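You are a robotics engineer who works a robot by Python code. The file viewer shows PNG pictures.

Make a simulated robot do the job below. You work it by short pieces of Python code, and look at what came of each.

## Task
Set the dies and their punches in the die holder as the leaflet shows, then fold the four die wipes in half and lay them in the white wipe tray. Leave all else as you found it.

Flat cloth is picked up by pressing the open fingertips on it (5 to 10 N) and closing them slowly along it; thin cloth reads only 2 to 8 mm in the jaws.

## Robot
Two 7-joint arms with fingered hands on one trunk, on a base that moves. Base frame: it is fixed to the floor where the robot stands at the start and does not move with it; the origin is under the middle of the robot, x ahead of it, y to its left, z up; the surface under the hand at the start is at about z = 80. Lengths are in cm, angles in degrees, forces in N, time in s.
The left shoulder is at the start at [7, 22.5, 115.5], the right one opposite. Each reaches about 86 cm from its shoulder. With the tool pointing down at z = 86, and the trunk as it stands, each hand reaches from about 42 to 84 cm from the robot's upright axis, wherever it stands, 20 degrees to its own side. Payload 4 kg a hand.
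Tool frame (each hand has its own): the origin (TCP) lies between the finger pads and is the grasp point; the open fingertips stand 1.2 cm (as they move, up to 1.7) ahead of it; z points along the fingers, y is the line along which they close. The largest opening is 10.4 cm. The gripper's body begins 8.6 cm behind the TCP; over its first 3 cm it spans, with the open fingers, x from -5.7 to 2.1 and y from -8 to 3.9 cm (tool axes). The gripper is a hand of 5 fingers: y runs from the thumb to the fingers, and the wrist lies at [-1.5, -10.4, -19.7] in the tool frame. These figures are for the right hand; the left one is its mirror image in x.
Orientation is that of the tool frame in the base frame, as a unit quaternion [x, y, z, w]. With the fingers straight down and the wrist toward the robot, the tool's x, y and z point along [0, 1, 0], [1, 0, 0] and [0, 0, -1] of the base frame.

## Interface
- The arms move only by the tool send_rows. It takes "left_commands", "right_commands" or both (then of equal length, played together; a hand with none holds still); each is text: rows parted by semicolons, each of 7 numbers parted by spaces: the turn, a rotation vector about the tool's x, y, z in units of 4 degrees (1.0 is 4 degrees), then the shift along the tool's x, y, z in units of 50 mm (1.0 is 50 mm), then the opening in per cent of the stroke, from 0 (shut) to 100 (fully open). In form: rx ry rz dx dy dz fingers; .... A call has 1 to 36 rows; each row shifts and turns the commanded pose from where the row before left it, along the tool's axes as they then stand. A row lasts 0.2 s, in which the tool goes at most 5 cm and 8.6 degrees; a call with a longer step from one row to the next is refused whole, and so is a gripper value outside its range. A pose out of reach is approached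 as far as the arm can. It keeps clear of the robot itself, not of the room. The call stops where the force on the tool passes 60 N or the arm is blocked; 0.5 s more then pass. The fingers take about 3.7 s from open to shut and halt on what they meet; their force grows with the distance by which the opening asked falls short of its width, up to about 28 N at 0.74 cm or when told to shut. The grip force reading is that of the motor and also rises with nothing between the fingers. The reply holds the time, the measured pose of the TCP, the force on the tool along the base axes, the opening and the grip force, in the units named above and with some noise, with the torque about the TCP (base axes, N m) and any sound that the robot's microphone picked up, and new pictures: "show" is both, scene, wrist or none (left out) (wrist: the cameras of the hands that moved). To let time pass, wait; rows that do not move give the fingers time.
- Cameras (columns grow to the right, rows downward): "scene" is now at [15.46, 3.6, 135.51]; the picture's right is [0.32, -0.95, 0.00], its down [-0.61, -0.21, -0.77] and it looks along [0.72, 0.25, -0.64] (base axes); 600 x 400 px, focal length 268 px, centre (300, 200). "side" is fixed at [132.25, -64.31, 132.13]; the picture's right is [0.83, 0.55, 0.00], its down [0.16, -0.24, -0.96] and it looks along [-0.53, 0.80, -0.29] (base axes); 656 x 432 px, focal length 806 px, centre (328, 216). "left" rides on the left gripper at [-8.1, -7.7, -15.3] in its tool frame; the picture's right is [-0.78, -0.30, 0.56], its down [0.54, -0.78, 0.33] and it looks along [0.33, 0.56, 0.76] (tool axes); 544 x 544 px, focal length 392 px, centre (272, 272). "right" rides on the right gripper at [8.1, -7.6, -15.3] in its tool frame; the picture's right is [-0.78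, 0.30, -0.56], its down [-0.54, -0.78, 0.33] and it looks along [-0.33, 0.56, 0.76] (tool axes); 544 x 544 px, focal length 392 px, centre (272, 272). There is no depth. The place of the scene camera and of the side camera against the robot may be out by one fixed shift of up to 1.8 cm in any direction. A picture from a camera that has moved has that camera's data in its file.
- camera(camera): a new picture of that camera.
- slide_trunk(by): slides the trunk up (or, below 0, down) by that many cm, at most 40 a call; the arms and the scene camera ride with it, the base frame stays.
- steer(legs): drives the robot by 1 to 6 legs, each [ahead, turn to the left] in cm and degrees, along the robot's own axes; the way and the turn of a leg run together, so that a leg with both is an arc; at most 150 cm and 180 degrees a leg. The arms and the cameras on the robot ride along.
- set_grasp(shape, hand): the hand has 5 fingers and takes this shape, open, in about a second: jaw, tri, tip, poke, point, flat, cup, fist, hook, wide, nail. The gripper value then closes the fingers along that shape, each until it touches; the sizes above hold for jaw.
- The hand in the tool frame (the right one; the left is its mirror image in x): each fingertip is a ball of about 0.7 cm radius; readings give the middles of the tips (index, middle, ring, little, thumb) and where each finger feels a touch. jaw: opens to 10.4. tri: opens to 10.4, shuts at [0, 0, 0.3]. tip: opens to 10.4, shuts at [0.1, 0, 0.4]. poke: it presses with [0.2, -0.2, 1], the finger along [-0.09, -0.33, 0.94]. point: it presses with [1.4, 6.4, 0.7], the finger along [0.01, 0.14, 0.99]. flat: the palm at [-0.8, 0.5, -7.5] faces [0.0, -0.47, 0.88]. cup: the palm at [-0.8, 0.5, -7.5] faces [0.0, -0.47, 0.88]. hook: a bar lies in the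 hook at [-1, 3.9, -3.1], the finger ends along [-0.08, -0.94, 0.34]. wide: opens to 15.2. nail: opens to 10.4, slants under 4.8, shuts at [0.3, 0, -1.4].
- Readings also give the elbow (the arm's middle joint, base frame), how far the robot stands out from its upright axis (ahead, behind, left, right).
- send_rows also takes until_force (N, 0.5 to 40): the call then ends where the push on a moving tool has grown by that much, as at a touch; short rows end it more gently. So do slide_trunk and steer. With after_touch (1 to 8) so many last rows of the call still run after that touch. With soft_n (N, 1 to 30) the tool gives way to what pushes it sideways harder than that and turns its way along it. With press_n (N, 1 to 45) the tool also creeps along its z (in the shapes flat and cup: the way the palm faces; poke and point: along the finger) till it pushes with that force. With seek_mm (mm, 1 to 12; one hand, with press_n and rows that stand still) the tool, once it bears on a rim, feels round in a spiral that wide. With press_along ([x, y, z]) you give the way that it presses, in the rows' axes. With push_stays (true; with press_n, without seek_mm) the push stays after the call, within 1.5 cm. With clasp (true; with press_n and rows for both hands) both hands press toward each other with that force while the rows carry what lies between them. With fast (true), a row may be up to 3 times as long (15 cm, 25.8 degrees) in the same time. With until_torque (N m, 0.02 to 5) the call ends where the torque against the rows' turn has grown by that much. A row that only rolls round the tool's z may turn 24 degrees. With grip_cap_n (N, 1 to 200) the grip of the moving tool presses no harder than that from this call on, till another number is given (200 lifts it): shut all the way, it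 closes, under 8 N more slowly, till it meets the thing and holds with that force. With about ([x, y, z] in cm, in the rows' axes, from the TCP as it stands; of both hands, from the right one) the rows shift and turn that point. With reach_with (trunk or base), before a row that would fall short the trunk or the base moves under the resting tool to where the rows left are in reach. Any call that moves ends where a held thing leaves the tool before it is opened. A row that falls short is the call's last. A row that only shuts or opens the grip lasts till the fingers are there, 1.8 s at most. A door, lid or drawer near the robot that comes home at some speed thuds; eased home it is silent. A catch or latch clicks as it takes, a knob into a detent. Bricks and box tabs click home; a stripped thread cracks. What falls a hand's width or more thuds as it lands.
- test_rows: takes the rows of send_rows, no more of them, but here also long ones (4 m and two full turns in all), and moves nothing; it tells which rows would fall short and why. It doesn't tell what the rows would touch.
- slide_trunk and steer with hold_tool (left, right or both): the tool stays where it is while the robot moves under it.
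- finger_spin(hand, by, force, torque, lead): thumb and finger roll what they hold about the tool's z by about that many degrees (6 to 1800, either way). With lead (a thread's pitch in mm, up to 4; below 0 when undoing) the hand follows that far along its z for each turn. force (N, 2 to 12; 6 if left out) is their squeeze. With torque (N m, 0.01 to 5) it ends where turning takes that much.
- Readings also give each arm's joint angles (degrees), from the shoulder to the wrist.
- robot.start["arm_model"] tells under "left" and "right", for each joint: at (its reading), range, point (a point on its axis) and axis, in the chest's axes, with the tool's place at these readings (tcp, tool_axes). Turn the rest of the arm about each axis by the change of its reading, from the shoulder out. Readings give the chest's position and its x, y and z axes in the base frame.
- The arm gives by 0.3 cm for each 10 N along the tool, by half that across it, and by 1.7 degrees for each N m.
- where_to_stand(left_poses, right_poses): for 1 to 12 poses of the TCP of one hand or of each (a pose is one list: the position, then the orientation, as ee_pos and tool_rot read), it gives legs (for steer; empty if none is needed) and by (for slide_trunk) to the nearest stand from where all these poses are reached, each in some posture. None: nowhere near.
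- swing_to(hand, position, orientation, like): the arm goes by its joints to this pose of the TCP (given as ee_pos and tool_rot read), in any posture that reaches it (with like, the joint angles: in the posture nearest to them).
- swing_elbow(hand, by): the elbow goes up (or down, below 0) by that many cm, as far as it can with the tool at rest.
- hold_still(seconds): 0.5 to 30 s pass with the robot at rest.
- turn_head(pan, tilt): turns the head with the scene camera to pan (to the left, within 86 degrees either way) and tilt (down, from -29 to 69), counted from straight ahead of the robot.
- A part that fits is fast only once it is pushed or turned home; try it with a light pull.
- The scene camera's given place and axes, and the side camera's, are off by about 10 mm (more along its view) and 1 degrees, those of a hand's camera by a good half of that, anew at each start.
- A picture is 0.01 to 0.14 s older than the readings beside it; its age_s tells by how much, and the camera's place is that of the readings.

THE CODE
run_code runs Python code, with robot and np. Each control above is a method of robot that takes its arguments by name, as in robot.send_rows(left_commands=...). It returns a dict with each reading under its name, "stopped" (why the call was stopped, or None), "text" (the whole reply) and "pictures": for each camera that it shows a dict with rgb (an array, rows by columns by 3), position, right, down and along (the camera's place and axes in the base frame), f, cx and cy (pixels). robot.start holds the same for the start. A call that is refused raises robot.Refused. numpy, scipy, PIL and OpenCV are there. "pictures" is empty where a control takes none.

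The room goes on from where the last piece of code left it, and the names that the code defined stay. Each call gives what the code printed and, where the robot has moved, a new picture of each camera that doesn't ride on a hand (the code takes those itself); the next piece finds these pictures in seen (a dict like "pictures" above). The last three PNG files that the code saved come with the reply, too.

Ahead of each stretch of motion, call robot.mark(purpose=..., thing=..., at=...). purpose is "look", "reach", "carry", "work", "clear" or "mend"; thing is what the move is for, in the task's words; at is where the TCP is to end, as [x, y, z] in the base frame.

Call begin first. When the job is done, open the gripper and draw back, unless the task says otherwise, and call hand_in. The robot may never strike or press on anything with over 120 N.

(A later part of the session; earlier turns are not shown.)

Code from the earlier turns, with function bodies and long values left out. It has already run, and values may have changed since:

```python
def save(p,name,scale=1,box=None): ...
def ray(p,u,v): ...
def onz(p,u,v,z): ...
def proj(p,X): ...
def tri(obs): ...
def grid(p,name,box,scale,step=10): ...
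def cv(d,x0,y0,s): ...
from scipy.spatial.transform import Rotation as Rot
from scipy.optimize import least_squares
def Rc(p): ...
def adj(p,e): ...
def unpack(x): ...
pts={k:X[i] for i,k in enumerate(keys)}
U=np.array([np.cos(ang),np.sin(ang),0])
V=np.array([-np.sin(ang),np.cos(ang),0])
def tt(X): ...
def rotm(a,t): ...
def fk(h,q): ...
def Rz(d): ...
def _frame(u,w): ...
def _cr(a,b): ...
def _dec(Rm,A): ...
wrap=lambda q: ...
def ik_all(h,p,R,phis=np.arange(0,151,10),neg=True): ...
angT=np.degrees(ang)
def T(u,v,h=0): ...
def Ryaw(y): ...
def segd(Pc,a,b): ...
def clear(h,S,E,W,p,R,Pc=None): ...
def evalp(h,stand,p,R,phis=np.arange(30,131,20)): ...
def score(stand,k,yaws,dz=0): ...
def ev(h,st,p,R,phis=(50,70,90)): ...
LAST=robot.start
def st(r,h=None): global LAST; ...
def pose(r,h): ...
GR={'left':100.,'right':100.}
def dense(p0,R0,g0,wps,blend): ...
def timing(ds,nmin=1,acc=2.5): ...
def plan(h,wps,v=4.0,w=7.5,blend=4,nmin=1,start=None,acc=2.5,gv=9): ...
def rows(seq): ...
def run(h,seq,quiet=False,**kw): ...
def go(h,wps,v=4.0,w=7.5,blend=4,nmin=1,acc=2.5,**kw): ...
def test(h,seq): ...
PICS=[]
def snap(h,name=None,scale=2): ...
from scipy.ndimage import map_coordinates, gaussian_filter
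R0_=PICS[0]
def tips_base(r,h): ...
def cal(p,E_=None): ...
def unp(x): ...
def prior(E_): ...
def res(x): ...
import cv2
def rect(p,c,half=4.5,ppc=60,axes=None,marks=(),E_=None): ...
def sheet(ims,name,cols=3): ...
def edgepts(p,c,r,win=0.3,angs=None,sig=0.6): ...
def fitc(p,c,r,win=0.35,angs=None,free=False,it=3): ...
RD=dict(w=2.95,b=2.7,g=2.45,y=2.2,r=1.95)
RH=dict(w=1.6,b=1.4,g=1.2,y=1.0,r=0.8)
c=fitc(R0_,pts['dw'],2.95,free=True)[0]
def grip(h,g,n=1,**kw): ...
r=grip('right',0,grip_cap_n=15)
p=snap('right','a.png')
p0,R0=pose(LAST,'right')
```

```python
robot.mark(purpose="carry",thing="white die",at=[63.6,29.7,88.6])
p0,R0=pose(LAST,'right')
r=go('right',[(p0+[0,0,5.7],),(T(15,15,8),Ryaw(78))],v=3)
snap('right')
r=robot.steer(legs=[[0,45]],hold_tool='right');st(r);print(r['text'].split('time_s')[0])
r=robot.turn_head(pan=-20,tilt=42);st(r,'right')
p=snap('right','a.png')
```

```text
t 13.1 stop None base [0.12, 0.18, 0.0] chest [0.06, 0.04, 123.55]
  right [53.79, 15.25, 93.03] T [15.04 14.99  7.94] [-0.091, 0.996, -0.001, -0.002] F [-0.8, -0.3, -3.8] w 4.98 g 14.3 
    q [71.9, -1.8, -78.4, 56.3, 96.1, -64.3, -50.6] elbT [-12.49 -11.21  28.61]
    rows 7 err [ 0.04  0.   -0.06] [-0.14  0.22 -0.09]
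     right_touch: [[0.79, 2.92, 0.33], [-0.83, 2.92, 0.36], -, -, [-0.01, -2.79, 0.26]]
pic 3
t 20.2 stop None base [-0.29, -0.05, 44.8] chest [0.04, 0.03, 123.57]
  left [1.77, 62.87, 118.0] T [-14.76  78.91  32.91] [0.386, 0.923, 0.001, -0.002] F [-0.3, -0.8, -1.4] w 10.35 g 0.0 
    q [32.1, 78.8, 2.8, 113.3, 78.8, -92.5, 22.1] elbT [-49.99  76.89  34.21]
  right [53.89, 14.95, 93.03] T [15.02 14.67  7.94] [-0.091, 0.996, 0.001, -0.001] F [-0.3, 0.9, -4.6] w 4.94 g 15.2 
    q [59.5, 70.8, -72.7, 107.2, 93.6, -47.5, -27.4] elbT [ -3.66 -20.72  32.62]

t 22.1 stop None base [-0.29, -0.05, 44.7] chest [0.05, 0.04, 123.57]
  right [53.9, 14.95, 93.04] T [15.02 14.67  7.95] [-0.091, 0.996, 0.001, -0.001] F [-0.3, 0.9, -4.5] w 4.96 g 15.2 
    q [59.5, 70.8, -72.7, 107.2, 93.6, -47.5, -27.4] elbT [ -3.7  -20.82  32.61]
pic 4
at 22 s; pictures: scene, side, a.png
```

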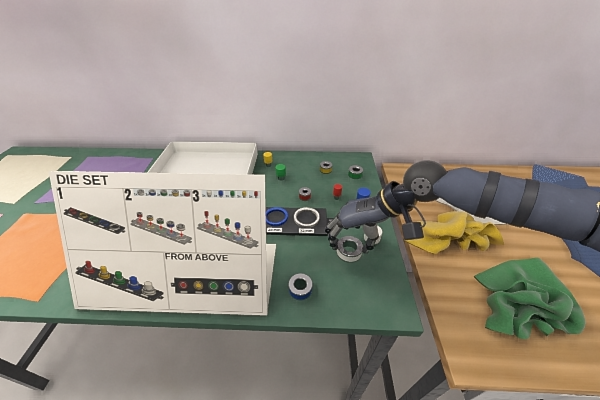

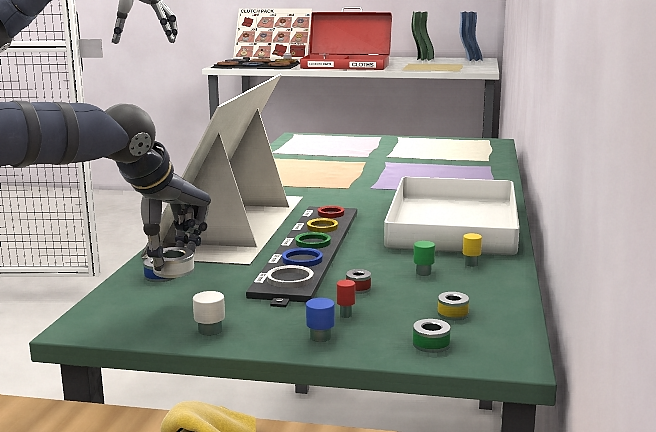

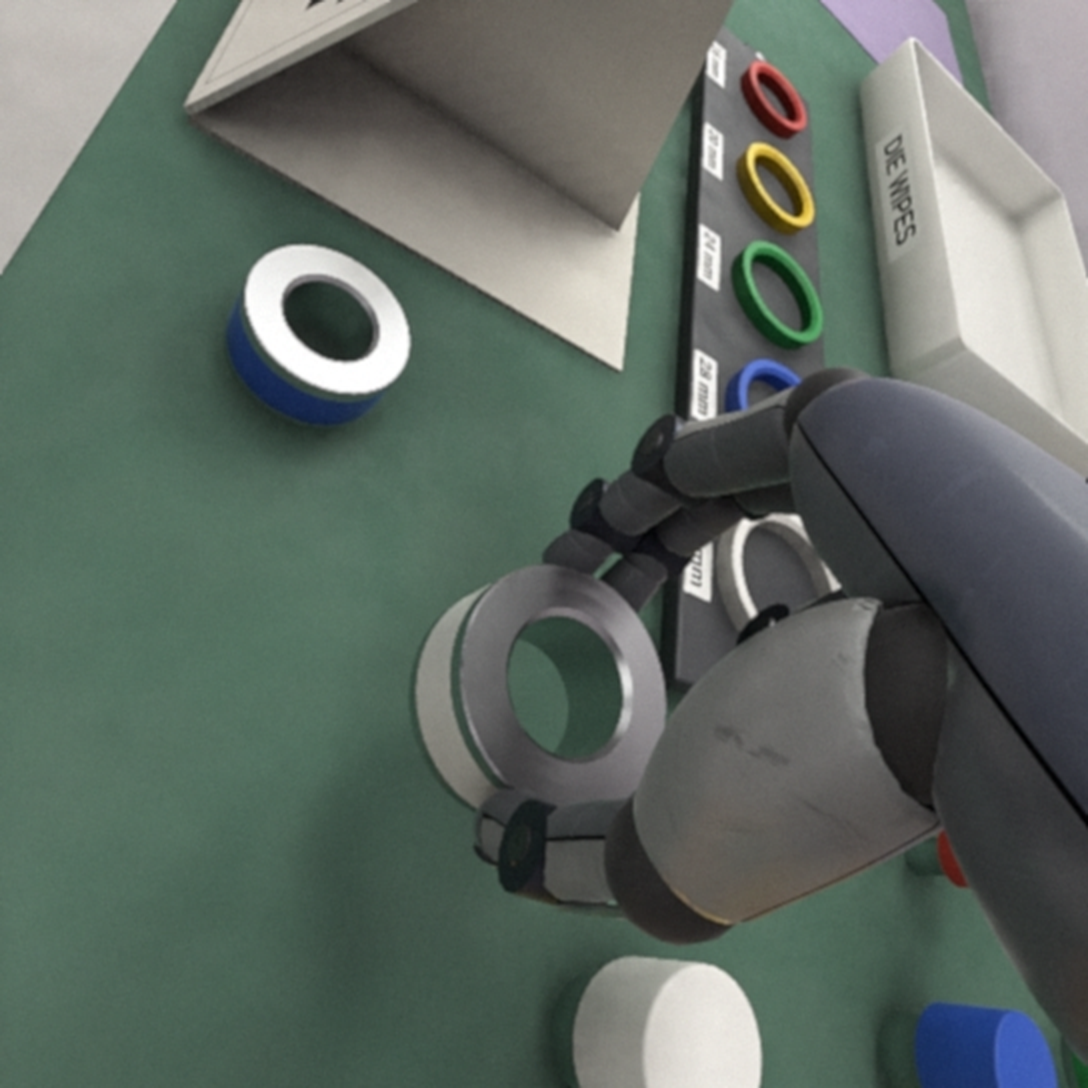

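```python
for i in (3,4):
    print(i,fitc(PICS[i],pts['db'],2.65,free=True))
r=go('right',[(pts['rw']+[0,0,5.0],Ryaw(85))],v=3.5,grip_cap_n=20)
p=snap('right','a.png')
p0,R0=pose(LAST,'right')
sheet([rect(p,pts['rw'],marks=(3.0,3.6)),rect(p,pts['rb'],marks=(2.75,3.35)),rect(p,pts['rg'],marks=(2.5,3.1)),rect(p,p0+[0,0,0.25],marks=(1.6,2.95)),rect(p,p0+[0,0,0.25-2.6],marks=(2.95,)),rect(p,pts['ry'],marks=(2.25,2.85))],'b.png')
```

```text
3 (array([43.44, 22.55, 87.73]), 2.625, 85, 90)
4 (array([43.4 , 22.53, 87.73]), 2.626, 90, 90)
t 24.2 stop None base [-0.29, -0.05, 44.7] chest [0.06, 0.06, 123.62]
  right [63.56, 29.71, 92.37] T [29.6  24.6   7.28] [-0.152, 0.988, 0.001, -0.001] F [-0.2, -0.2, -5.3] w 4.7 g 20.1 
    q [68.6, 37.8, -69.6, 58.3, 101.1, -62.1, -53.0] elbT [ 5.27 -4.4  29.31]
    rows 8 err [0.   0.   0.01] [ 0.1   0.13 -0.04]
     right_touch: [[0.8, 2.95, 0.42], [-0.76, 2.86, 0.4], -, -, [0.03, -2.77, 0.33]]
pic 5
at 24 s; pictures: scene, side, a.png, b.png
```

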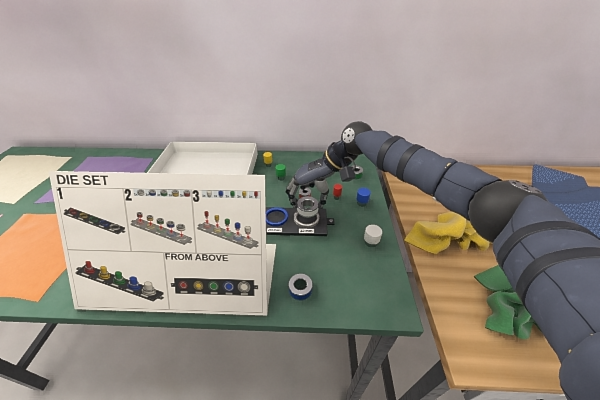

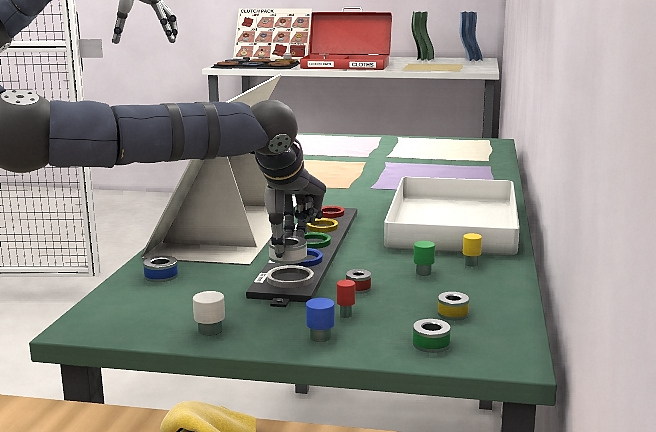

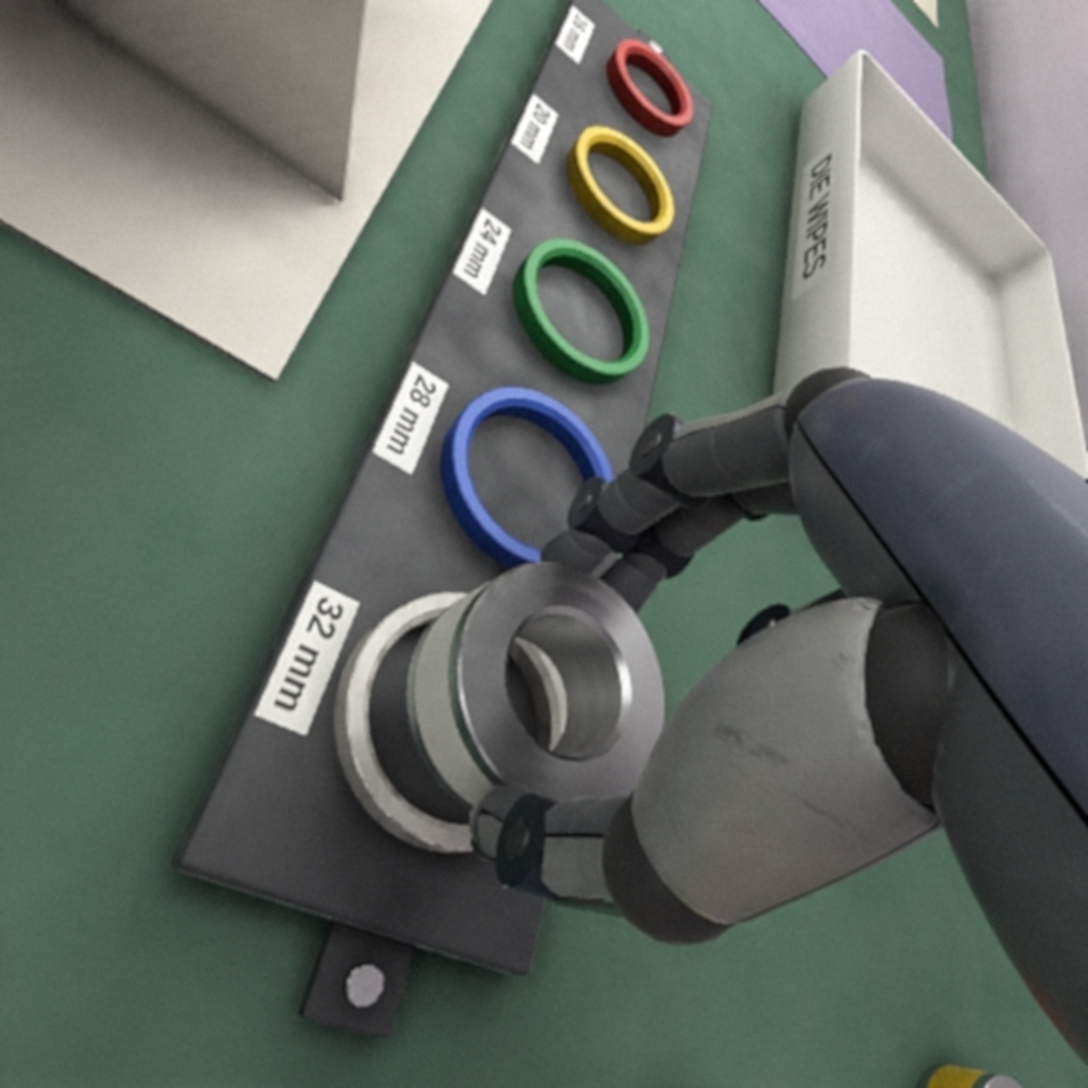

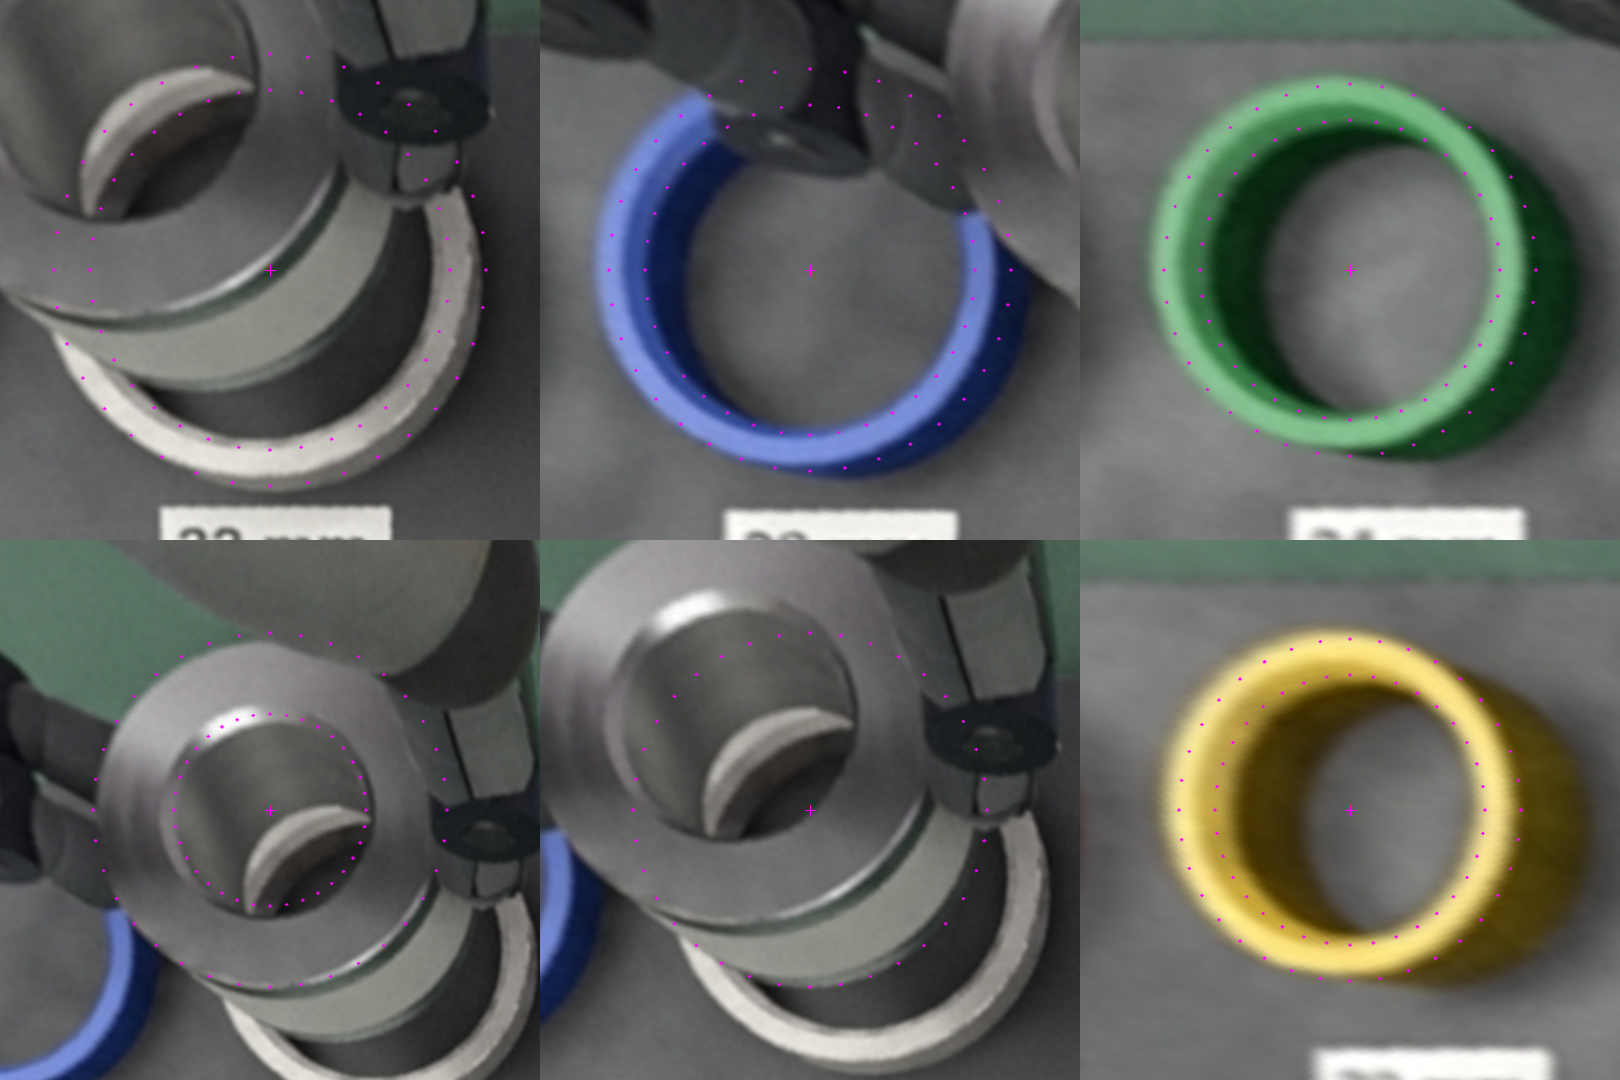

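```python
RO=dict(w=3.6,b=3.35,g=3.1,y=2.85,r=2.6)
def topmask(p,k):
    pass
EP=[]  # (pic, key, uv points)
def collect(p,key,c,r,angs=None):
    c2,_,n,m=fitc(p,c,r,angs=angs,win=0.3)
    X_,g,uv=edgepts(p,c2,r,0.15,angs)
    e=np.linalg.norm(X_[:,:2]-c2[:2],axis=1)-r
    ok=np.abs(e)<0.08
    return c2,uv[ok]
ims=[]
for i,ks in ((0,'gy'),(1,'bgy'),(3,'gyr'),(4,'gyr'),(5,'wbgyr')):
    p=PICS[i]
    for k in ks:
        c0=pts['r'+k]+V*0.15+U*0.05
        angs=np.arange(130,290,3)+angT if (i,k)==(5,'w') else np.arange(45,260,3)+angT if (i,k)==(5,'b') else None
        c2,uv=collect(p,'r'+k,c0,RO[k],angs);EP.append((p,'r'+k,uv));print(i,k,tt(c2),len(uv))
        im=rect(p,c2,marks=(),ppc=35)
        for u_,v_ in uv:
            d=onz(cal(p),u_,v_,c2[2])-c2;cv2.circle(im,(int(157-35*d@V),int(157-35*d@U)),1,(255,0,255),-1)
        ims.append(im)
sheet(ims,'a.png',4)
```

```text
0 g [29.8  42.33  2.26] 62
0 y [29.76 51.09  2.26] 59
1 b [29.65 33.46  2.27] 46
1 g [29.68 42.24  2.26] 43
1 y [29.8  51.15  2.26] 49
3 g [29.77 42.28  2.26] 69
3 y [29.79 51.04  2.26] 54
3 r [29.62 59.58  2.28] 44
4 g [29.72 42.28  2.26] 72
4 y [29.76 51.12  2.26] 63
4 r [29.49 59.57  2.28] 40
5 w [29.76 24.82  2.27] 53
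5 b [29.77 33.57  2.27] 72
5 g [29.71 42.36  2.26] 80
5 y [29.73 51.08  2.26] 90
5 r [29.67 59.73  2.28] 68
at 24 s; pictures: a.png
```

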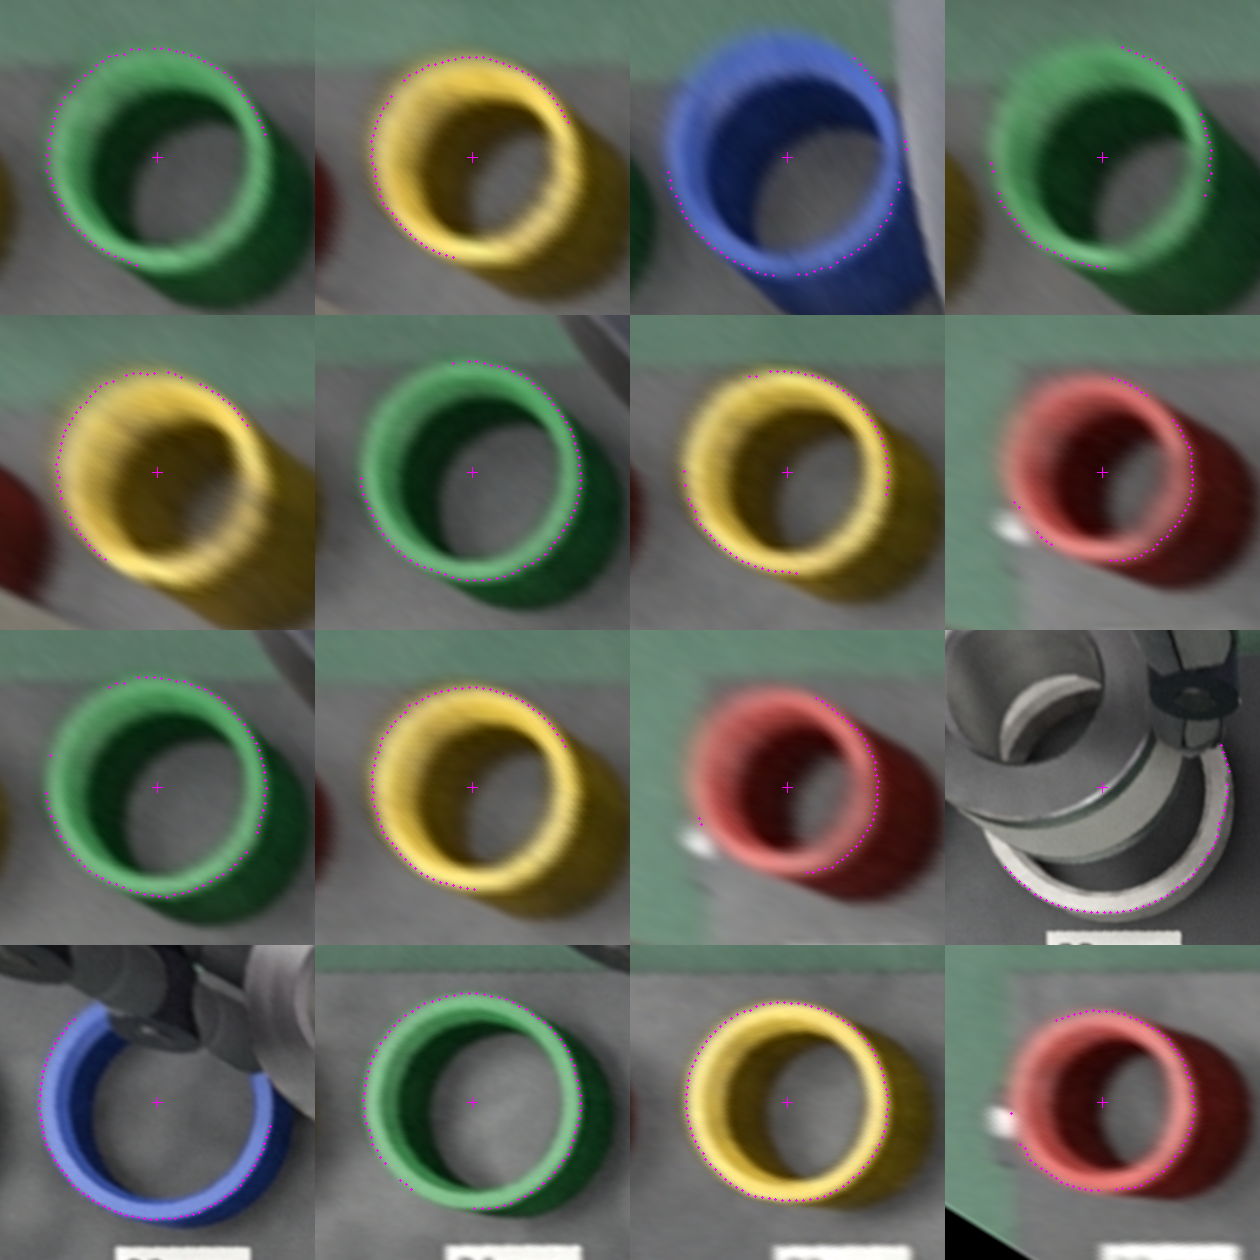

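```python
for i,k in enumerate('wbgyr'): pts['r'+k]=T(29.74,24.82+8.75*i,2.27)
def edges3(p,c,ax,r,angs,win=3,ref=None,sig=0.6):
    # circle centre c, axis ax; angle 0 points to the camera; searches along the picture normal, in px
    q=cal(p);img=gaussian_filter((p['rgb']/255.)**2.0*255,(sig,sig,0))
    e1=q['position']-c if ref is None else ref.copy();e1=e1-ax*(e1@ax);e1/=np.linalg.norm(e1);e2=np.cross(ax,e1)
    th=np.radians(angs);f=lambda t:proj(q,c+r*(np.cos(t)[:,None]*e1+np.sin(t)[:,None]*e2))
    uv=f(th);tn=f(th+0.01)-uv;tn/=np.linalg.norm(tn,axis=1)[:,None];nr=np.stack([tn[:,1],-tn[:,0]],1)
    if win==0: return uv,nr
    ss=np.linspace(-win,win,41);S=uv[:,None]+ss[None,:,None]*nr[:,None]-0.5
    prof=np.stack([map_coordinates(img[...,k],[S[...,1],S[...,0]],order=3,mode='nearest') for k in range(3)],-1)
    g=np.linalg.norm(np.gradient(prof,axis=1),axis=2);i=g.argmax(1);ok=(i>0)&(i<40)
    return uv+ss[i][:,None]*nr,ok
def axis(t): return Rot.from_rotvec(np.radians([t[0],t[1],0])).apply([0,0,1.])
def show(p,c,ax,circ,box=(180,240,360,440),s=5,extra=None):
    im=cv2.resize(np.ascontiguousarray(p['rgb'][box[1]:box[3],box[0]:box[2]]),None,fx=s,fy=s,interpolation=cv2.INTER_CUBIC)
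    for r_,z,angs in circ:
        uv,_=edges3(p,c+ax*z,ax,r_,np.array(angs),0)
        for u_,v_ in uv: cv2.circle(im,(int((u_-box[0])*s),int((v_-box[1])*s)),1,(255,0,255),-1)
    return im
ar=np.arange
def diecirc(k):
    R_,H_=RD[k],RH[k]
    return [(R_,-0.1,ar(100,260,5)),(H_+0.03,-0.2,ar(100,260,6)),(H_+0.03,-0.2,ar(-70,70,6)),(R_,-0.35,ar(-80,30,5)),(R_,-2.3,ar(-80,30,5)),(R_,-2.5,ar(-80,30,5)),(H_+0.03,-2.4,ar(130,230,6))]
Z=np.array([0,0,1.])
c2=np.array([48.73,9.02,87.72]);p0,R0=pose(LAST,'right')
c5=p0+R0@(PICS[2]['tool'][1].T@(c2-PICS[2]['tool'][0]))
sheet([show(PICS[2],c2,Z,diecirc('w')),show(PICS[5],c5,Z,diecirc('w'))],'a.png',2)
print(c5-p0)
```

```text
[-0.06 -0.    0.3 ]
at 24 s; pictures: a.png
```

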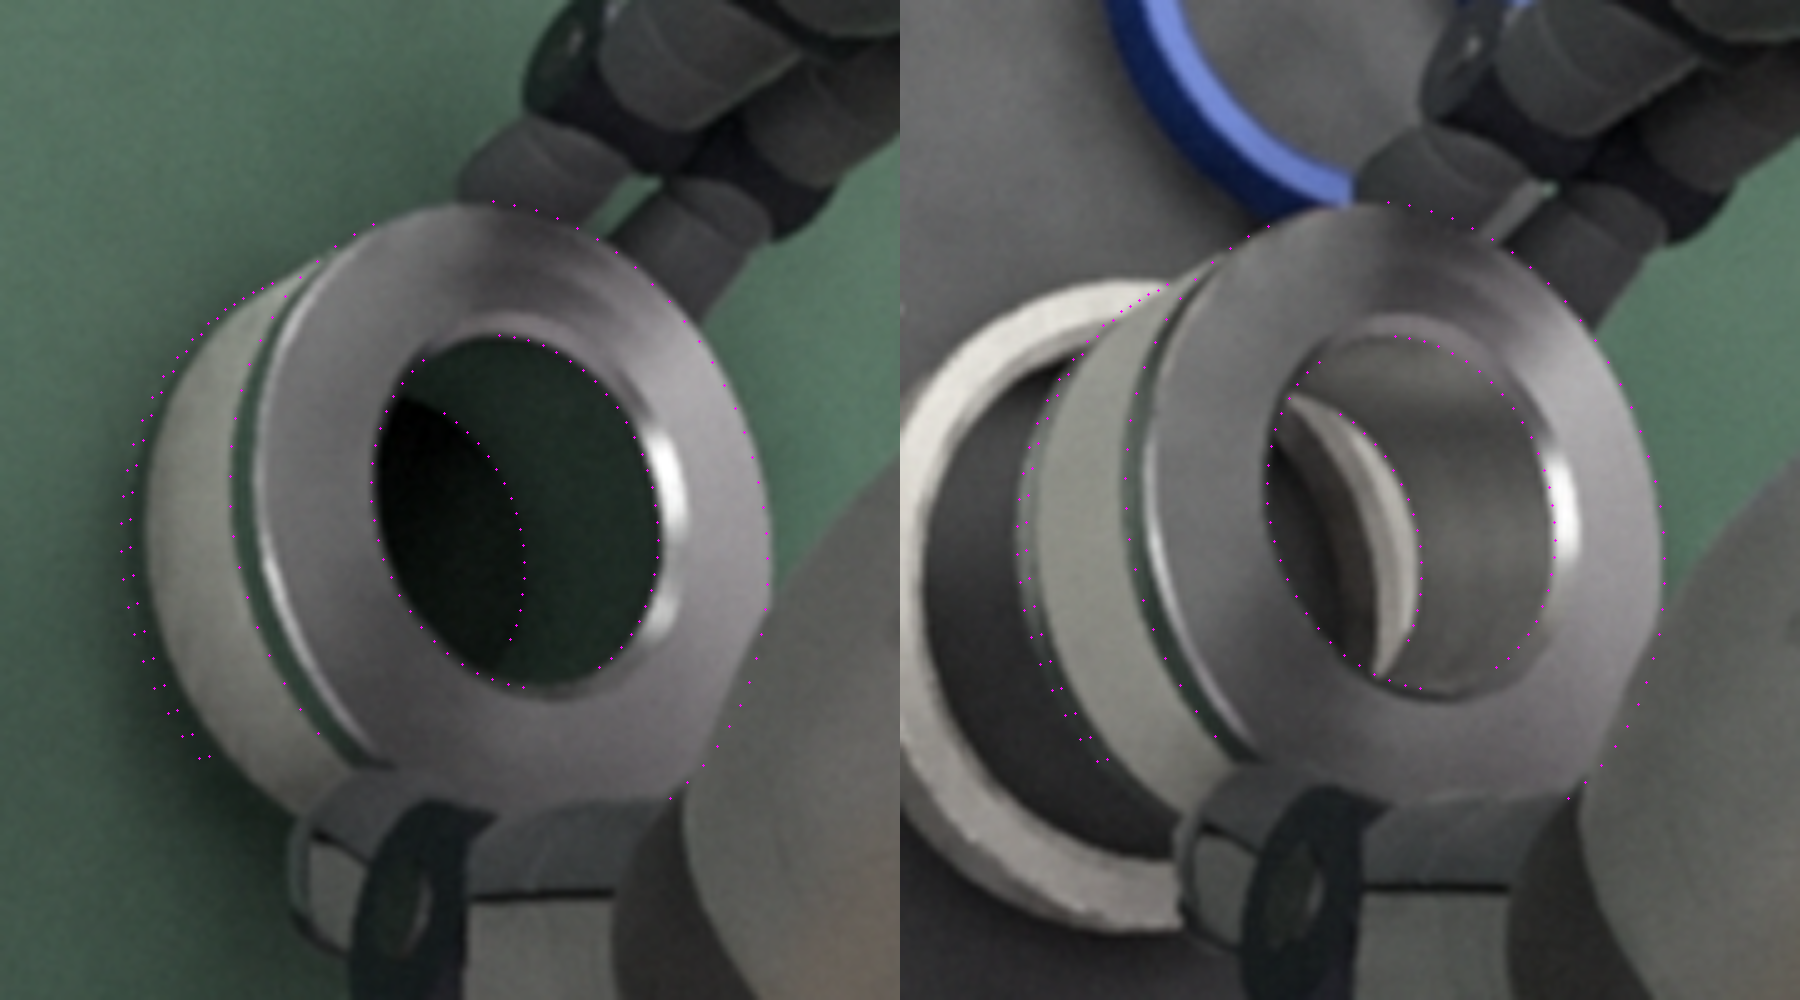

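```python
tg=pts['rw']+[0.06,0,0];tg[2]=0
r=go('right',[(tg+[0,0,90.6],Ryaw(85)),(tg+[0,0,88.45],)],v=0.55,blend=0.3,until_force=7,acc=1.5)
p=snap('right','a.png')
```

```text
t 26.4 stop None base [-0.29, -0.05, 44.7] chest [-0.01, 0.01, 123.63]
  right [63.67, 29.97, 88.66] T [29.81 24.8   3.57] [-0.152, 0.988, 0.001, 0.0] F [0.1, 1.1, -0.9] w 4.7 g 20.2 
    q [65.5, 35.1, -68.7, 53.4, 100.9, -60.0, -57.2] elbT [ 4.96 -3.08 27.51]
    rows 9 err [0.01 0.   0.21] [ 0.11  0.02 -0.04]
     right_touch: [[0.78, 2.84, 0.43], [-0.8, 2.91, 0.49], -, -, [-0.01, -2.8, 0.24]]
pic 6
at 26 s; pictures: scene, side, a.png
```

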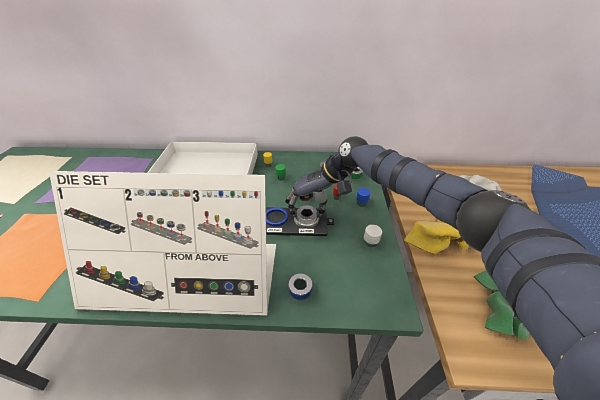

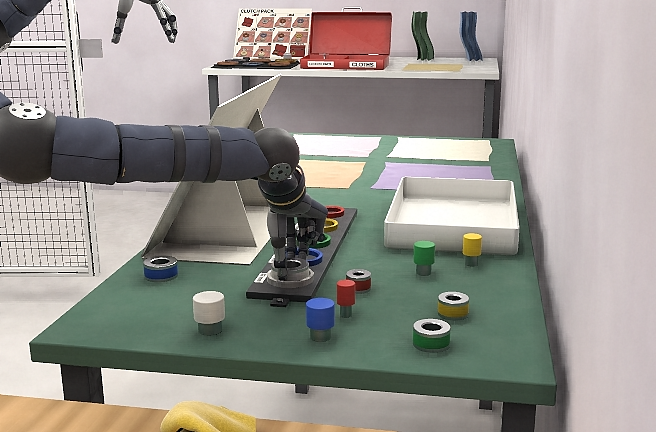

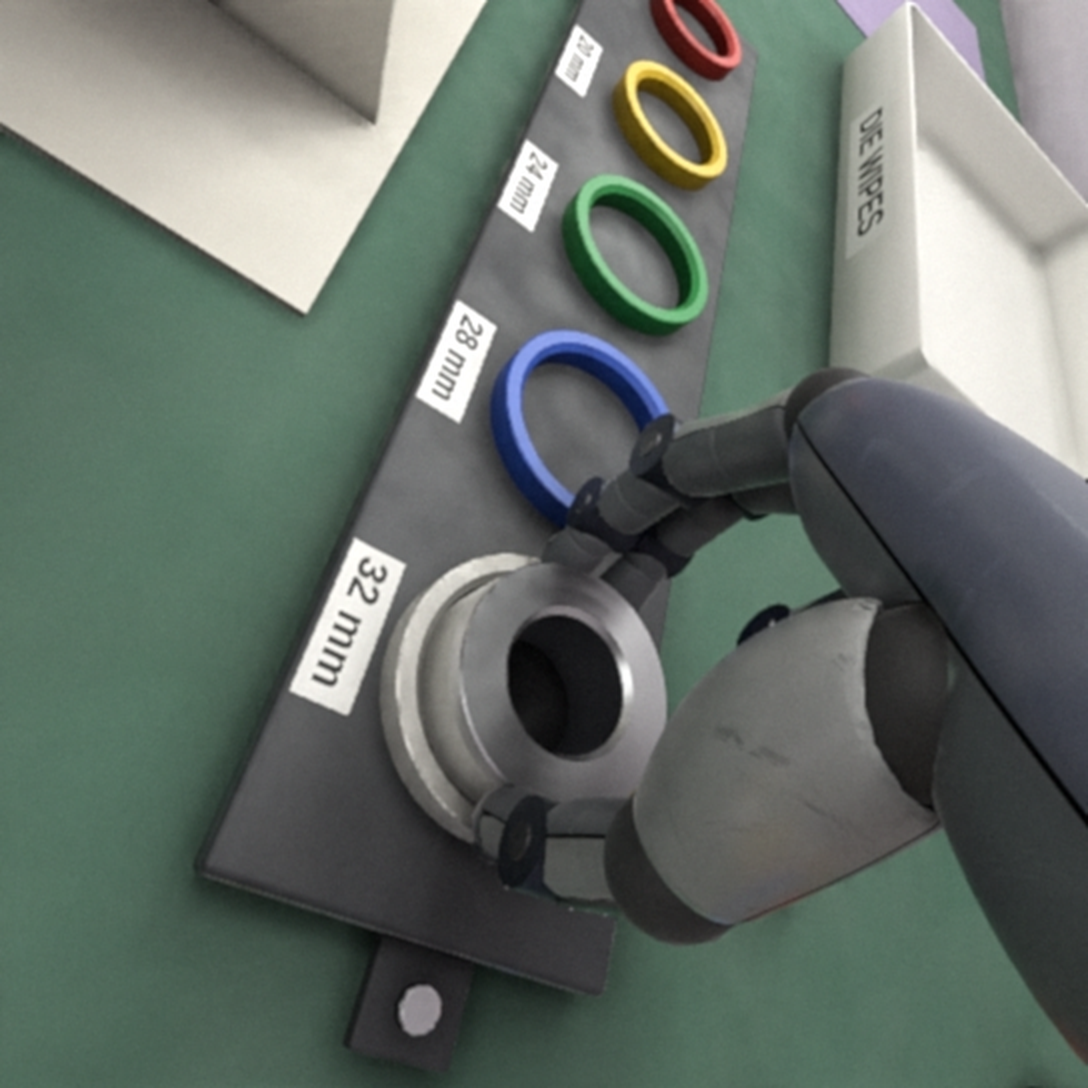

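```python
def curstand():
    c=tt(LAST['chest position']);ax=np.array(LAST['chest axes'])[0]
    return (c[0],c[1],np.degrees(np.arctan2(ax[1],ax[0]))-angT,LAST['chest position'][2])
def handpts(h,g):
    sx=1 if h=='right' else -1;yo=g/100*5.2+0.7
    L=[(0.9,yo,0.3,.8),(-.9,yo,.3,.8),(0,-yo,.3,.9),(1.2,yo+0.6,-2.5,1),(-1.2,yo+.6,-2.5,1),(1.2,yo*0.5+3,-5,1.2),(-1.2,yo*.5+3,-5,1.2),(1,2.5,-9,1.5),(-4.3,2.5,-8,1.5),(-4,0,-5.5,1.2),(0,-yo*.7-1.2,-5,1.6),(-1.5,-2,-11,4.2),(-1.5,-6,-15,4.5),(-1.5,-10.4,-19.7,5),(8.1,-7.6,-15.3,3),(7.5,-8.5,-17.5,3)]
    L=np.array(L);L[:,0]*=sx;return L
LP=np.array([T(1.8+14.9*s_,v,0.3+26.3*s_) for v in np.arange(32.7,76.6,1.0) for s_ in np.linspace(0,1,31)]+[T(19.2+(13.8-19.2)*s_,v,21.5*s_) for v in (42.6,68) for s_ in np.linspace(0,1,22)])
from scipy.spatial import cKDTree
LT=cKDTree(LP)
DONE=[]
def check(h,seq,stand=None,obst=()):
    stand=stand or curstand();mh=(99,);ma=(99,);mm=(99,);mo=(99,)
    for i,(p,R,g) in enumerate(seq):
        L=handpts(h,min(g if g>0 else 55,100));X_=L[:,:3]@R.T+p;d=LT.query(X_)[0]-L[:,3]
        mh=min(mh,(round(float(d.min()),1),i,int(d.argmin())))
        o=ev(h,stand,p,R,(70,90))
        if not o: mm=min(mm,(-1,i));continue
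        mm=min(mm,(max(a[0] for a in o.values()),i));ma=min(ma,(min(a[1] for a in o.values()),i))
        for k in obst:
            c=pts[k];rad=RD[k[1]] if k[0]=='d' else RH[k[1]]+0.45
            dr=np.maximum(np.linalg.norm(X_[:,:2]-c[:2],axis=1)-rad,0);dz=np.maximum(X_[:,2]-c[2],0);dd=np.hypot(dr,dz)-L[:,3]
            mo=min(mo,(round(float(dd.min()),1),i,k))
    print('hand-leaflet',mh,'arm-leaflet',ma,'joint margin',mm,'parts',mo,'rows',len(seq)-1)
robot.mark(purpose="clear",thing="white die",at=[63.7,30,92])
r=grip('right',70)
snap('right')
pts['db']=np.array([43.41,22.52,87.72]);pts['dw']=pts['rw']+[0,0,1.57]
p0,R0=pose(LAST,'right')
for y in (35,45,60):
    seq=plan('right',[(p0+[0,0,4],),(T(17,21,8),Ryaw((y+85)/2)),(pts['db']+[0,0,3],Ryaw(y),68),(pts['db']+[0,0,-0.3],)])
    check('right',seq,obst=['pw'])
```

```text
t 27.9 stop None base [-0.29, -0.05, 44.7] chest [0.01, 0.03, 123.62]
  right [63.64, 29.96, 88.48] T [29.77 24.8   3.39] [-0.151, 0.988, -0.002, 0.001] F [0.6, 0.9, -0.2] w 7.46 g 0.0 
    q [65.5, 35.0, -69.0, 53.5, 100.4, -59.9, -56.8] elbT [ 4.96 -3.08 27.51]
    [[0.91, 4.38, 0.4], [-0.82, 4.38, 0.4], [-2.49, -0.76, -5.65], [-3.6, -0.88, -6.29], [-0.07, -4.39, 0.25]]
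pic 7
hand-leaflet (3.4, 11, 7) arm-leaflet (3.8, 11) joint margin (19, 10) parts (8.5, 5, 'pw') rows 12
hand-leaflet (3.1, 10, 7) arm-leaflet (3.8, 10) joint margin (21, 9) parts (8.5, 5, 'pw') rows 11
hand-leaflet (2.2, 8, 5) arm-leaflet (3.7, 9) joint margin (24, 8) parts (8.3, 4, 'pw') rows 10
at 28 s; pictures: scene, side
```

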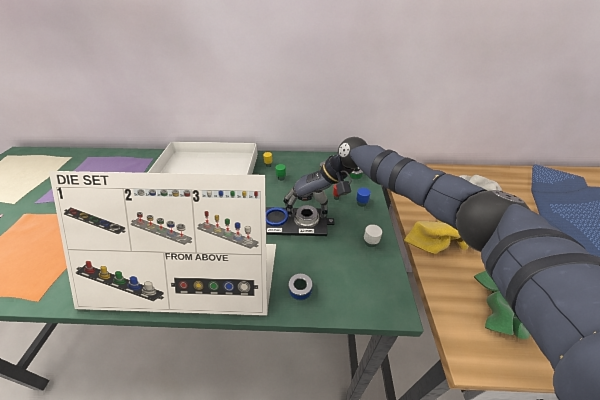

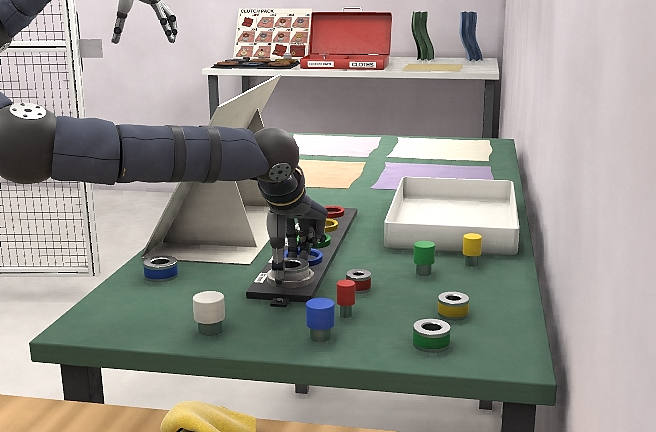

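```python
robot.mark(purpose="reach",thing="blue die",at=list(pts['db']+[0,0,-0.3]))
seq=plan('right',[(p0+[0,0,4.2],),(T(17,21.5,8),Ryaw(62)),(pts['db']+[0,0,4.5],Ryaw(45),68),(pts['db']+[0,0,-0.35],)],v=3.2,blend=2.5,acc=3.5)
check('right',seq);test('right',seq)
r=run('right',seq)
p=snap('right','a.png');print(fitc(p,pts['db'],2.65,free=True),pts['db'])
```

```text
hand-leaflet (2.8, 10, 5) arm-leaflet (3.8, 11) joint margin (20, 10) parts (99,) rows 13
every row is in reach
right fingertips at the last pose, as now bent (base frame): [[44.2, 26.9, 87.0], [45.8, 26.2, 87.0], [45.4, 20.8, 93.1], [46.4, 20.3, 93.7], [41.7, 18.4, 87.1]]
t 30.9 stop None base [-0.29, -0.05, 44.7] chest [-0.01, 0.02, 123.56]
  right [43.41, 22.49, 87.32] T [ 8.23 25.65  2.23] [0.192, 0.981, 0.001, -0.001] F [0.2, -0.7, -1.0] w 7.2 g 0.0 
    q [53.1, 53.3, -79.9, 121.3, 31.9, -59.3, 53.7] elbT [ -0.08 -13.66  26.01]
    rows 13 err [ 0.   -0.03 -0.05] [0.13 0.09 0.32]
pic 8
(array([43.12, 22.55, 87.72]), 2.653, 85, 90) [43.41 22.52 87.72]
at 31 s; pictures: scene, side, a.png
```

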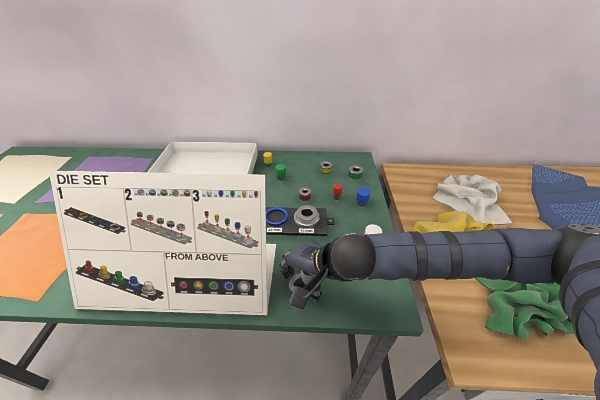

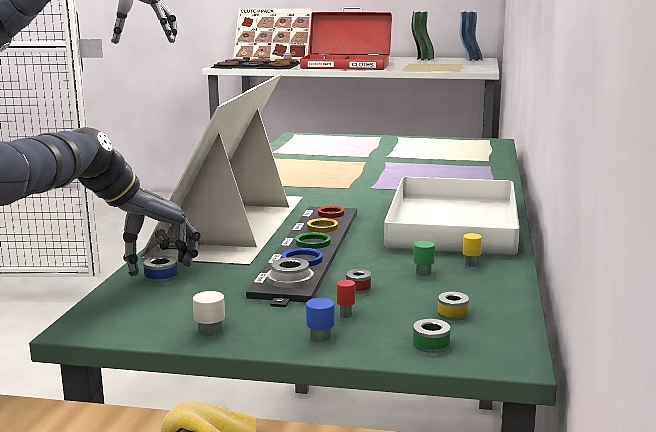

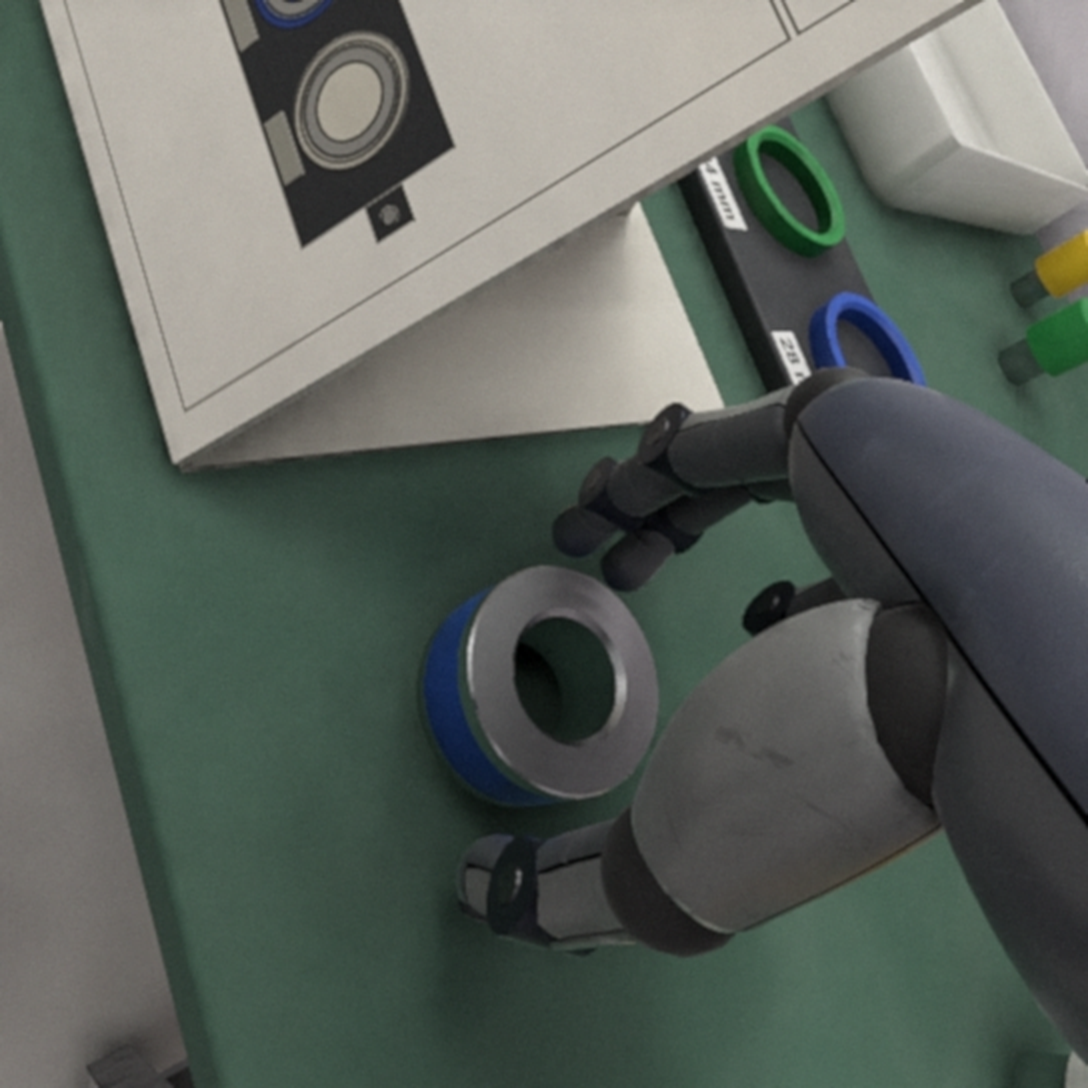

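```python
def pick(h,c,cap=20,dz=-0.35):
    p0,R0=pose(LAST,h);t=np.array([c[0],c[1],p0[2]]);g=GR[h]
    seq=[(p0,R0,g),(t,R0,g-5),(t,R0,0)] if np.linalg.norm(t-p0)>0.12 else [(p0,R0,g),(p0,R0,0)]
    return run(h,seq,grip_cap_n=cap)
c=fitc(p,pts['db'],2.65,free=True)[0]
r=pick('right',c);print(r['right_fingertips'])
pg=snap('right');cg=fitc(pg,c,2.65,free=True);print(cg);p0,R0=pose(LAST,'right');print('in hand',R0.T@(cg[0]-p0))
seq=plan('right',[(p0+[0,0,4.5],),(T(19,23,8.3),Ryaw(72)),(T(28.5,27,8.3),Ryaw(92)),(pts['rb']+[0,0,5.2],Ryaw(92))],v=3.2,blend=3,acc=3)
check('right',seq,obst=['dw']);test('right',seq)
```

```text
t 32.9 stop None base [-0.29, -0.05, 44.7] chest [-0.0, 0.05, 123.56]
  right [43.13, 22.56, 87.34] T [ 7.99 25.82  2.25] [0.192, 0.981, 0.002, -0.001] F [-0.2, 1.4, -1.0] w 4.37 g 20.1 
    q [52.9, 53.1, -79.9, 121.6, 31.5, -59.6, 54.1] elbT [ -0.04 -13.56  25.81]
    rows 2 err [0.01 0.01 0.02] [ 0.11 -0.02 -0.  ]
     right_touch: [[0.78, 2.59, 0.36], [-0.81, 2.74, 0.44], -, -, [-0.02, -2.49, 0.33]]
[[0.98, 2.96, 0.42], [-0.94, 3.21, 0.29], [-2.48, -0.69, -5.98], [-3.59, -0.85, -6.78], [-0.03, -2.87, 0.28]]
pic 9
(array([43.13, 22.52, 87.72]), 2.653, 61, 87)
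in hand [-0.02 -0.03 -0.38]
hand-leaflet (2.8, 3, 5) arm-leaflet (3.7, 0) joint margin (20, 3) parts (2.7, 12, 'dw') rows 14
every row is in reach
right fingertips at the last pose, as now bent (base frame): [[58.2, 40.3, 92.2], [59.8, 41.3, 92.2], [62.8, 38.4, 98.6], [63.9, 38.8, 99.3], [61.5, 35.3, 92.3]]
at 33 s; pictures: scene, side
```

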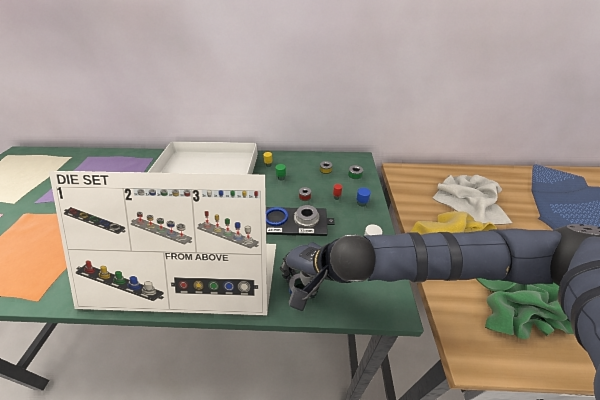

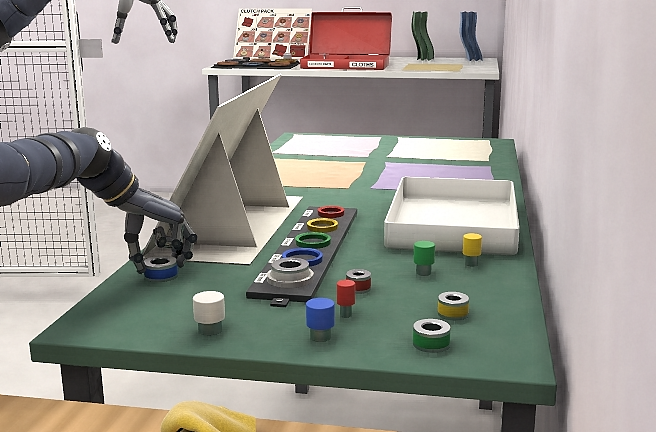

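```python
robot.mark(purpose="carry",thing="blue die",at=list(pts['rb']+[0,0,1.2]))
r=run('right',seq)
p=snap('right','a.png')
def fitdie(p,c,k,ax=Z):
    # hole's lower chamfer edge and far outer edge, height held
    c=np.array(c,float)
    circ=[(RD[k]-0.02,-0.1,ar(110,250,4)),(RH[k]+0.04,-0.2,ar(100,260,4)),(RH[k]+0.07,-0.17,ar(-70,70,4))]
    for it,win in enumerate((4,2,1.5)):
        Ds=[edges3(p,c+ax*z,ax,r_,a,win) for r_,z,a in circ]
        def f(x):
            o=[]
            for (r_,z,a),(uv,ok) in zip(circ,Ds):
                m,nr=edges3(p,np.array([x[0],x[1],c[2]])+ax*z,ax,r_,a,0);o+=list((((uv-m)*nr).sum(1))[ok]/0.4)
            return np.array(o)
        s=least_squares(f,c[:2],loss='cauchy');c[:2]=s.x
    return c,round(float((np.abs(s.fun)<1.5).mean()),2)
def inhand(p,k,top=0.32):
    p0,R0=p['tool'];c,q=fitdie(p,p0+[0,0,top],k);return c,R0.T@(c-p0),q
def nearring(p,k,lo=-75,hi=45):
    q=cal(p);d=q['position']-pts['r'+k];a0=np.degrees(np.arctan2(d[1],d[0]))
    return fitc(p,pts['r'+k],RO[k],angs=a0+ar(lo-30,hi,3))
print(inhand(pg,'b',0.38),inhand(p,'b',0.33),inhand(PICS[5],'w',0.24),inhand(PICS[6],'w',0.24))
cr=nearring(p,'b');print(cr,tt(cr[0]),tt(fitc(p,pts['rg'],RO['g'])[0]),tt(fitc(p,pts['ry'],RO['y'])[0]))
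c=inhand(p,'b',0.33)[0]
sheet([show(p,c,Z,diecirc('b'),box=(160,240,360,440)),show(p,cr[0],Z,[(RO['b'],0,ar(0,360,5)),(2.75,-0.25,ar(0,360,5))],box=(160,240,360,440))],'b.png',2)
```

```text
t 36.4 stop None base [-0.29, -0.05, 44.7] chest [0.05, 0.08, 123.57]
  right [60.35, 38.02, 92.51] T [29.82 33.5   7.42] [-0.212, 0.977, -0.001, 0.0] F [0.5, -0.5, -4.6] w 4.26 g 20.3 
    q [73.7, 21.4, -72.3, 39.9, 103.5, -65.0, -61.5] elbT [ 6.44  5.18 30.21]
    rows 14 err [ 0.1  -0.03 -0.05] [-0.11 -0.02 -0.05]
     right_touch: [[0.73, 2.6, 0.39], [-0.82, 2.72, 0.39], -, -, [-0.05, -2.39, 0.28]]
pic 10
(array([43.2 , 22.53, 87.72]), array([-0.07, -0.  , -0.38]), 0.89) (array([60.5 , 38.21, 92.84]), array([-0.21,  0.11, -0.33]), 0.76) (array([63.49, 29.75, 92.61]), array([ 0.05,  0.06, -0.24]), 0.81) (array([63.66, 30.02, 88.9 ]), array([-0.01,  0.05, -0.24]), 0.73)
(array([60.27, 38.1 , 87.36]), 3.35, 50, 50) [29.78 33.61  2.27] [29.78 42.38  2.27] [29.73 51.15  2.27]
at 36 s; pictures: scene, side, a.png, b.png
```

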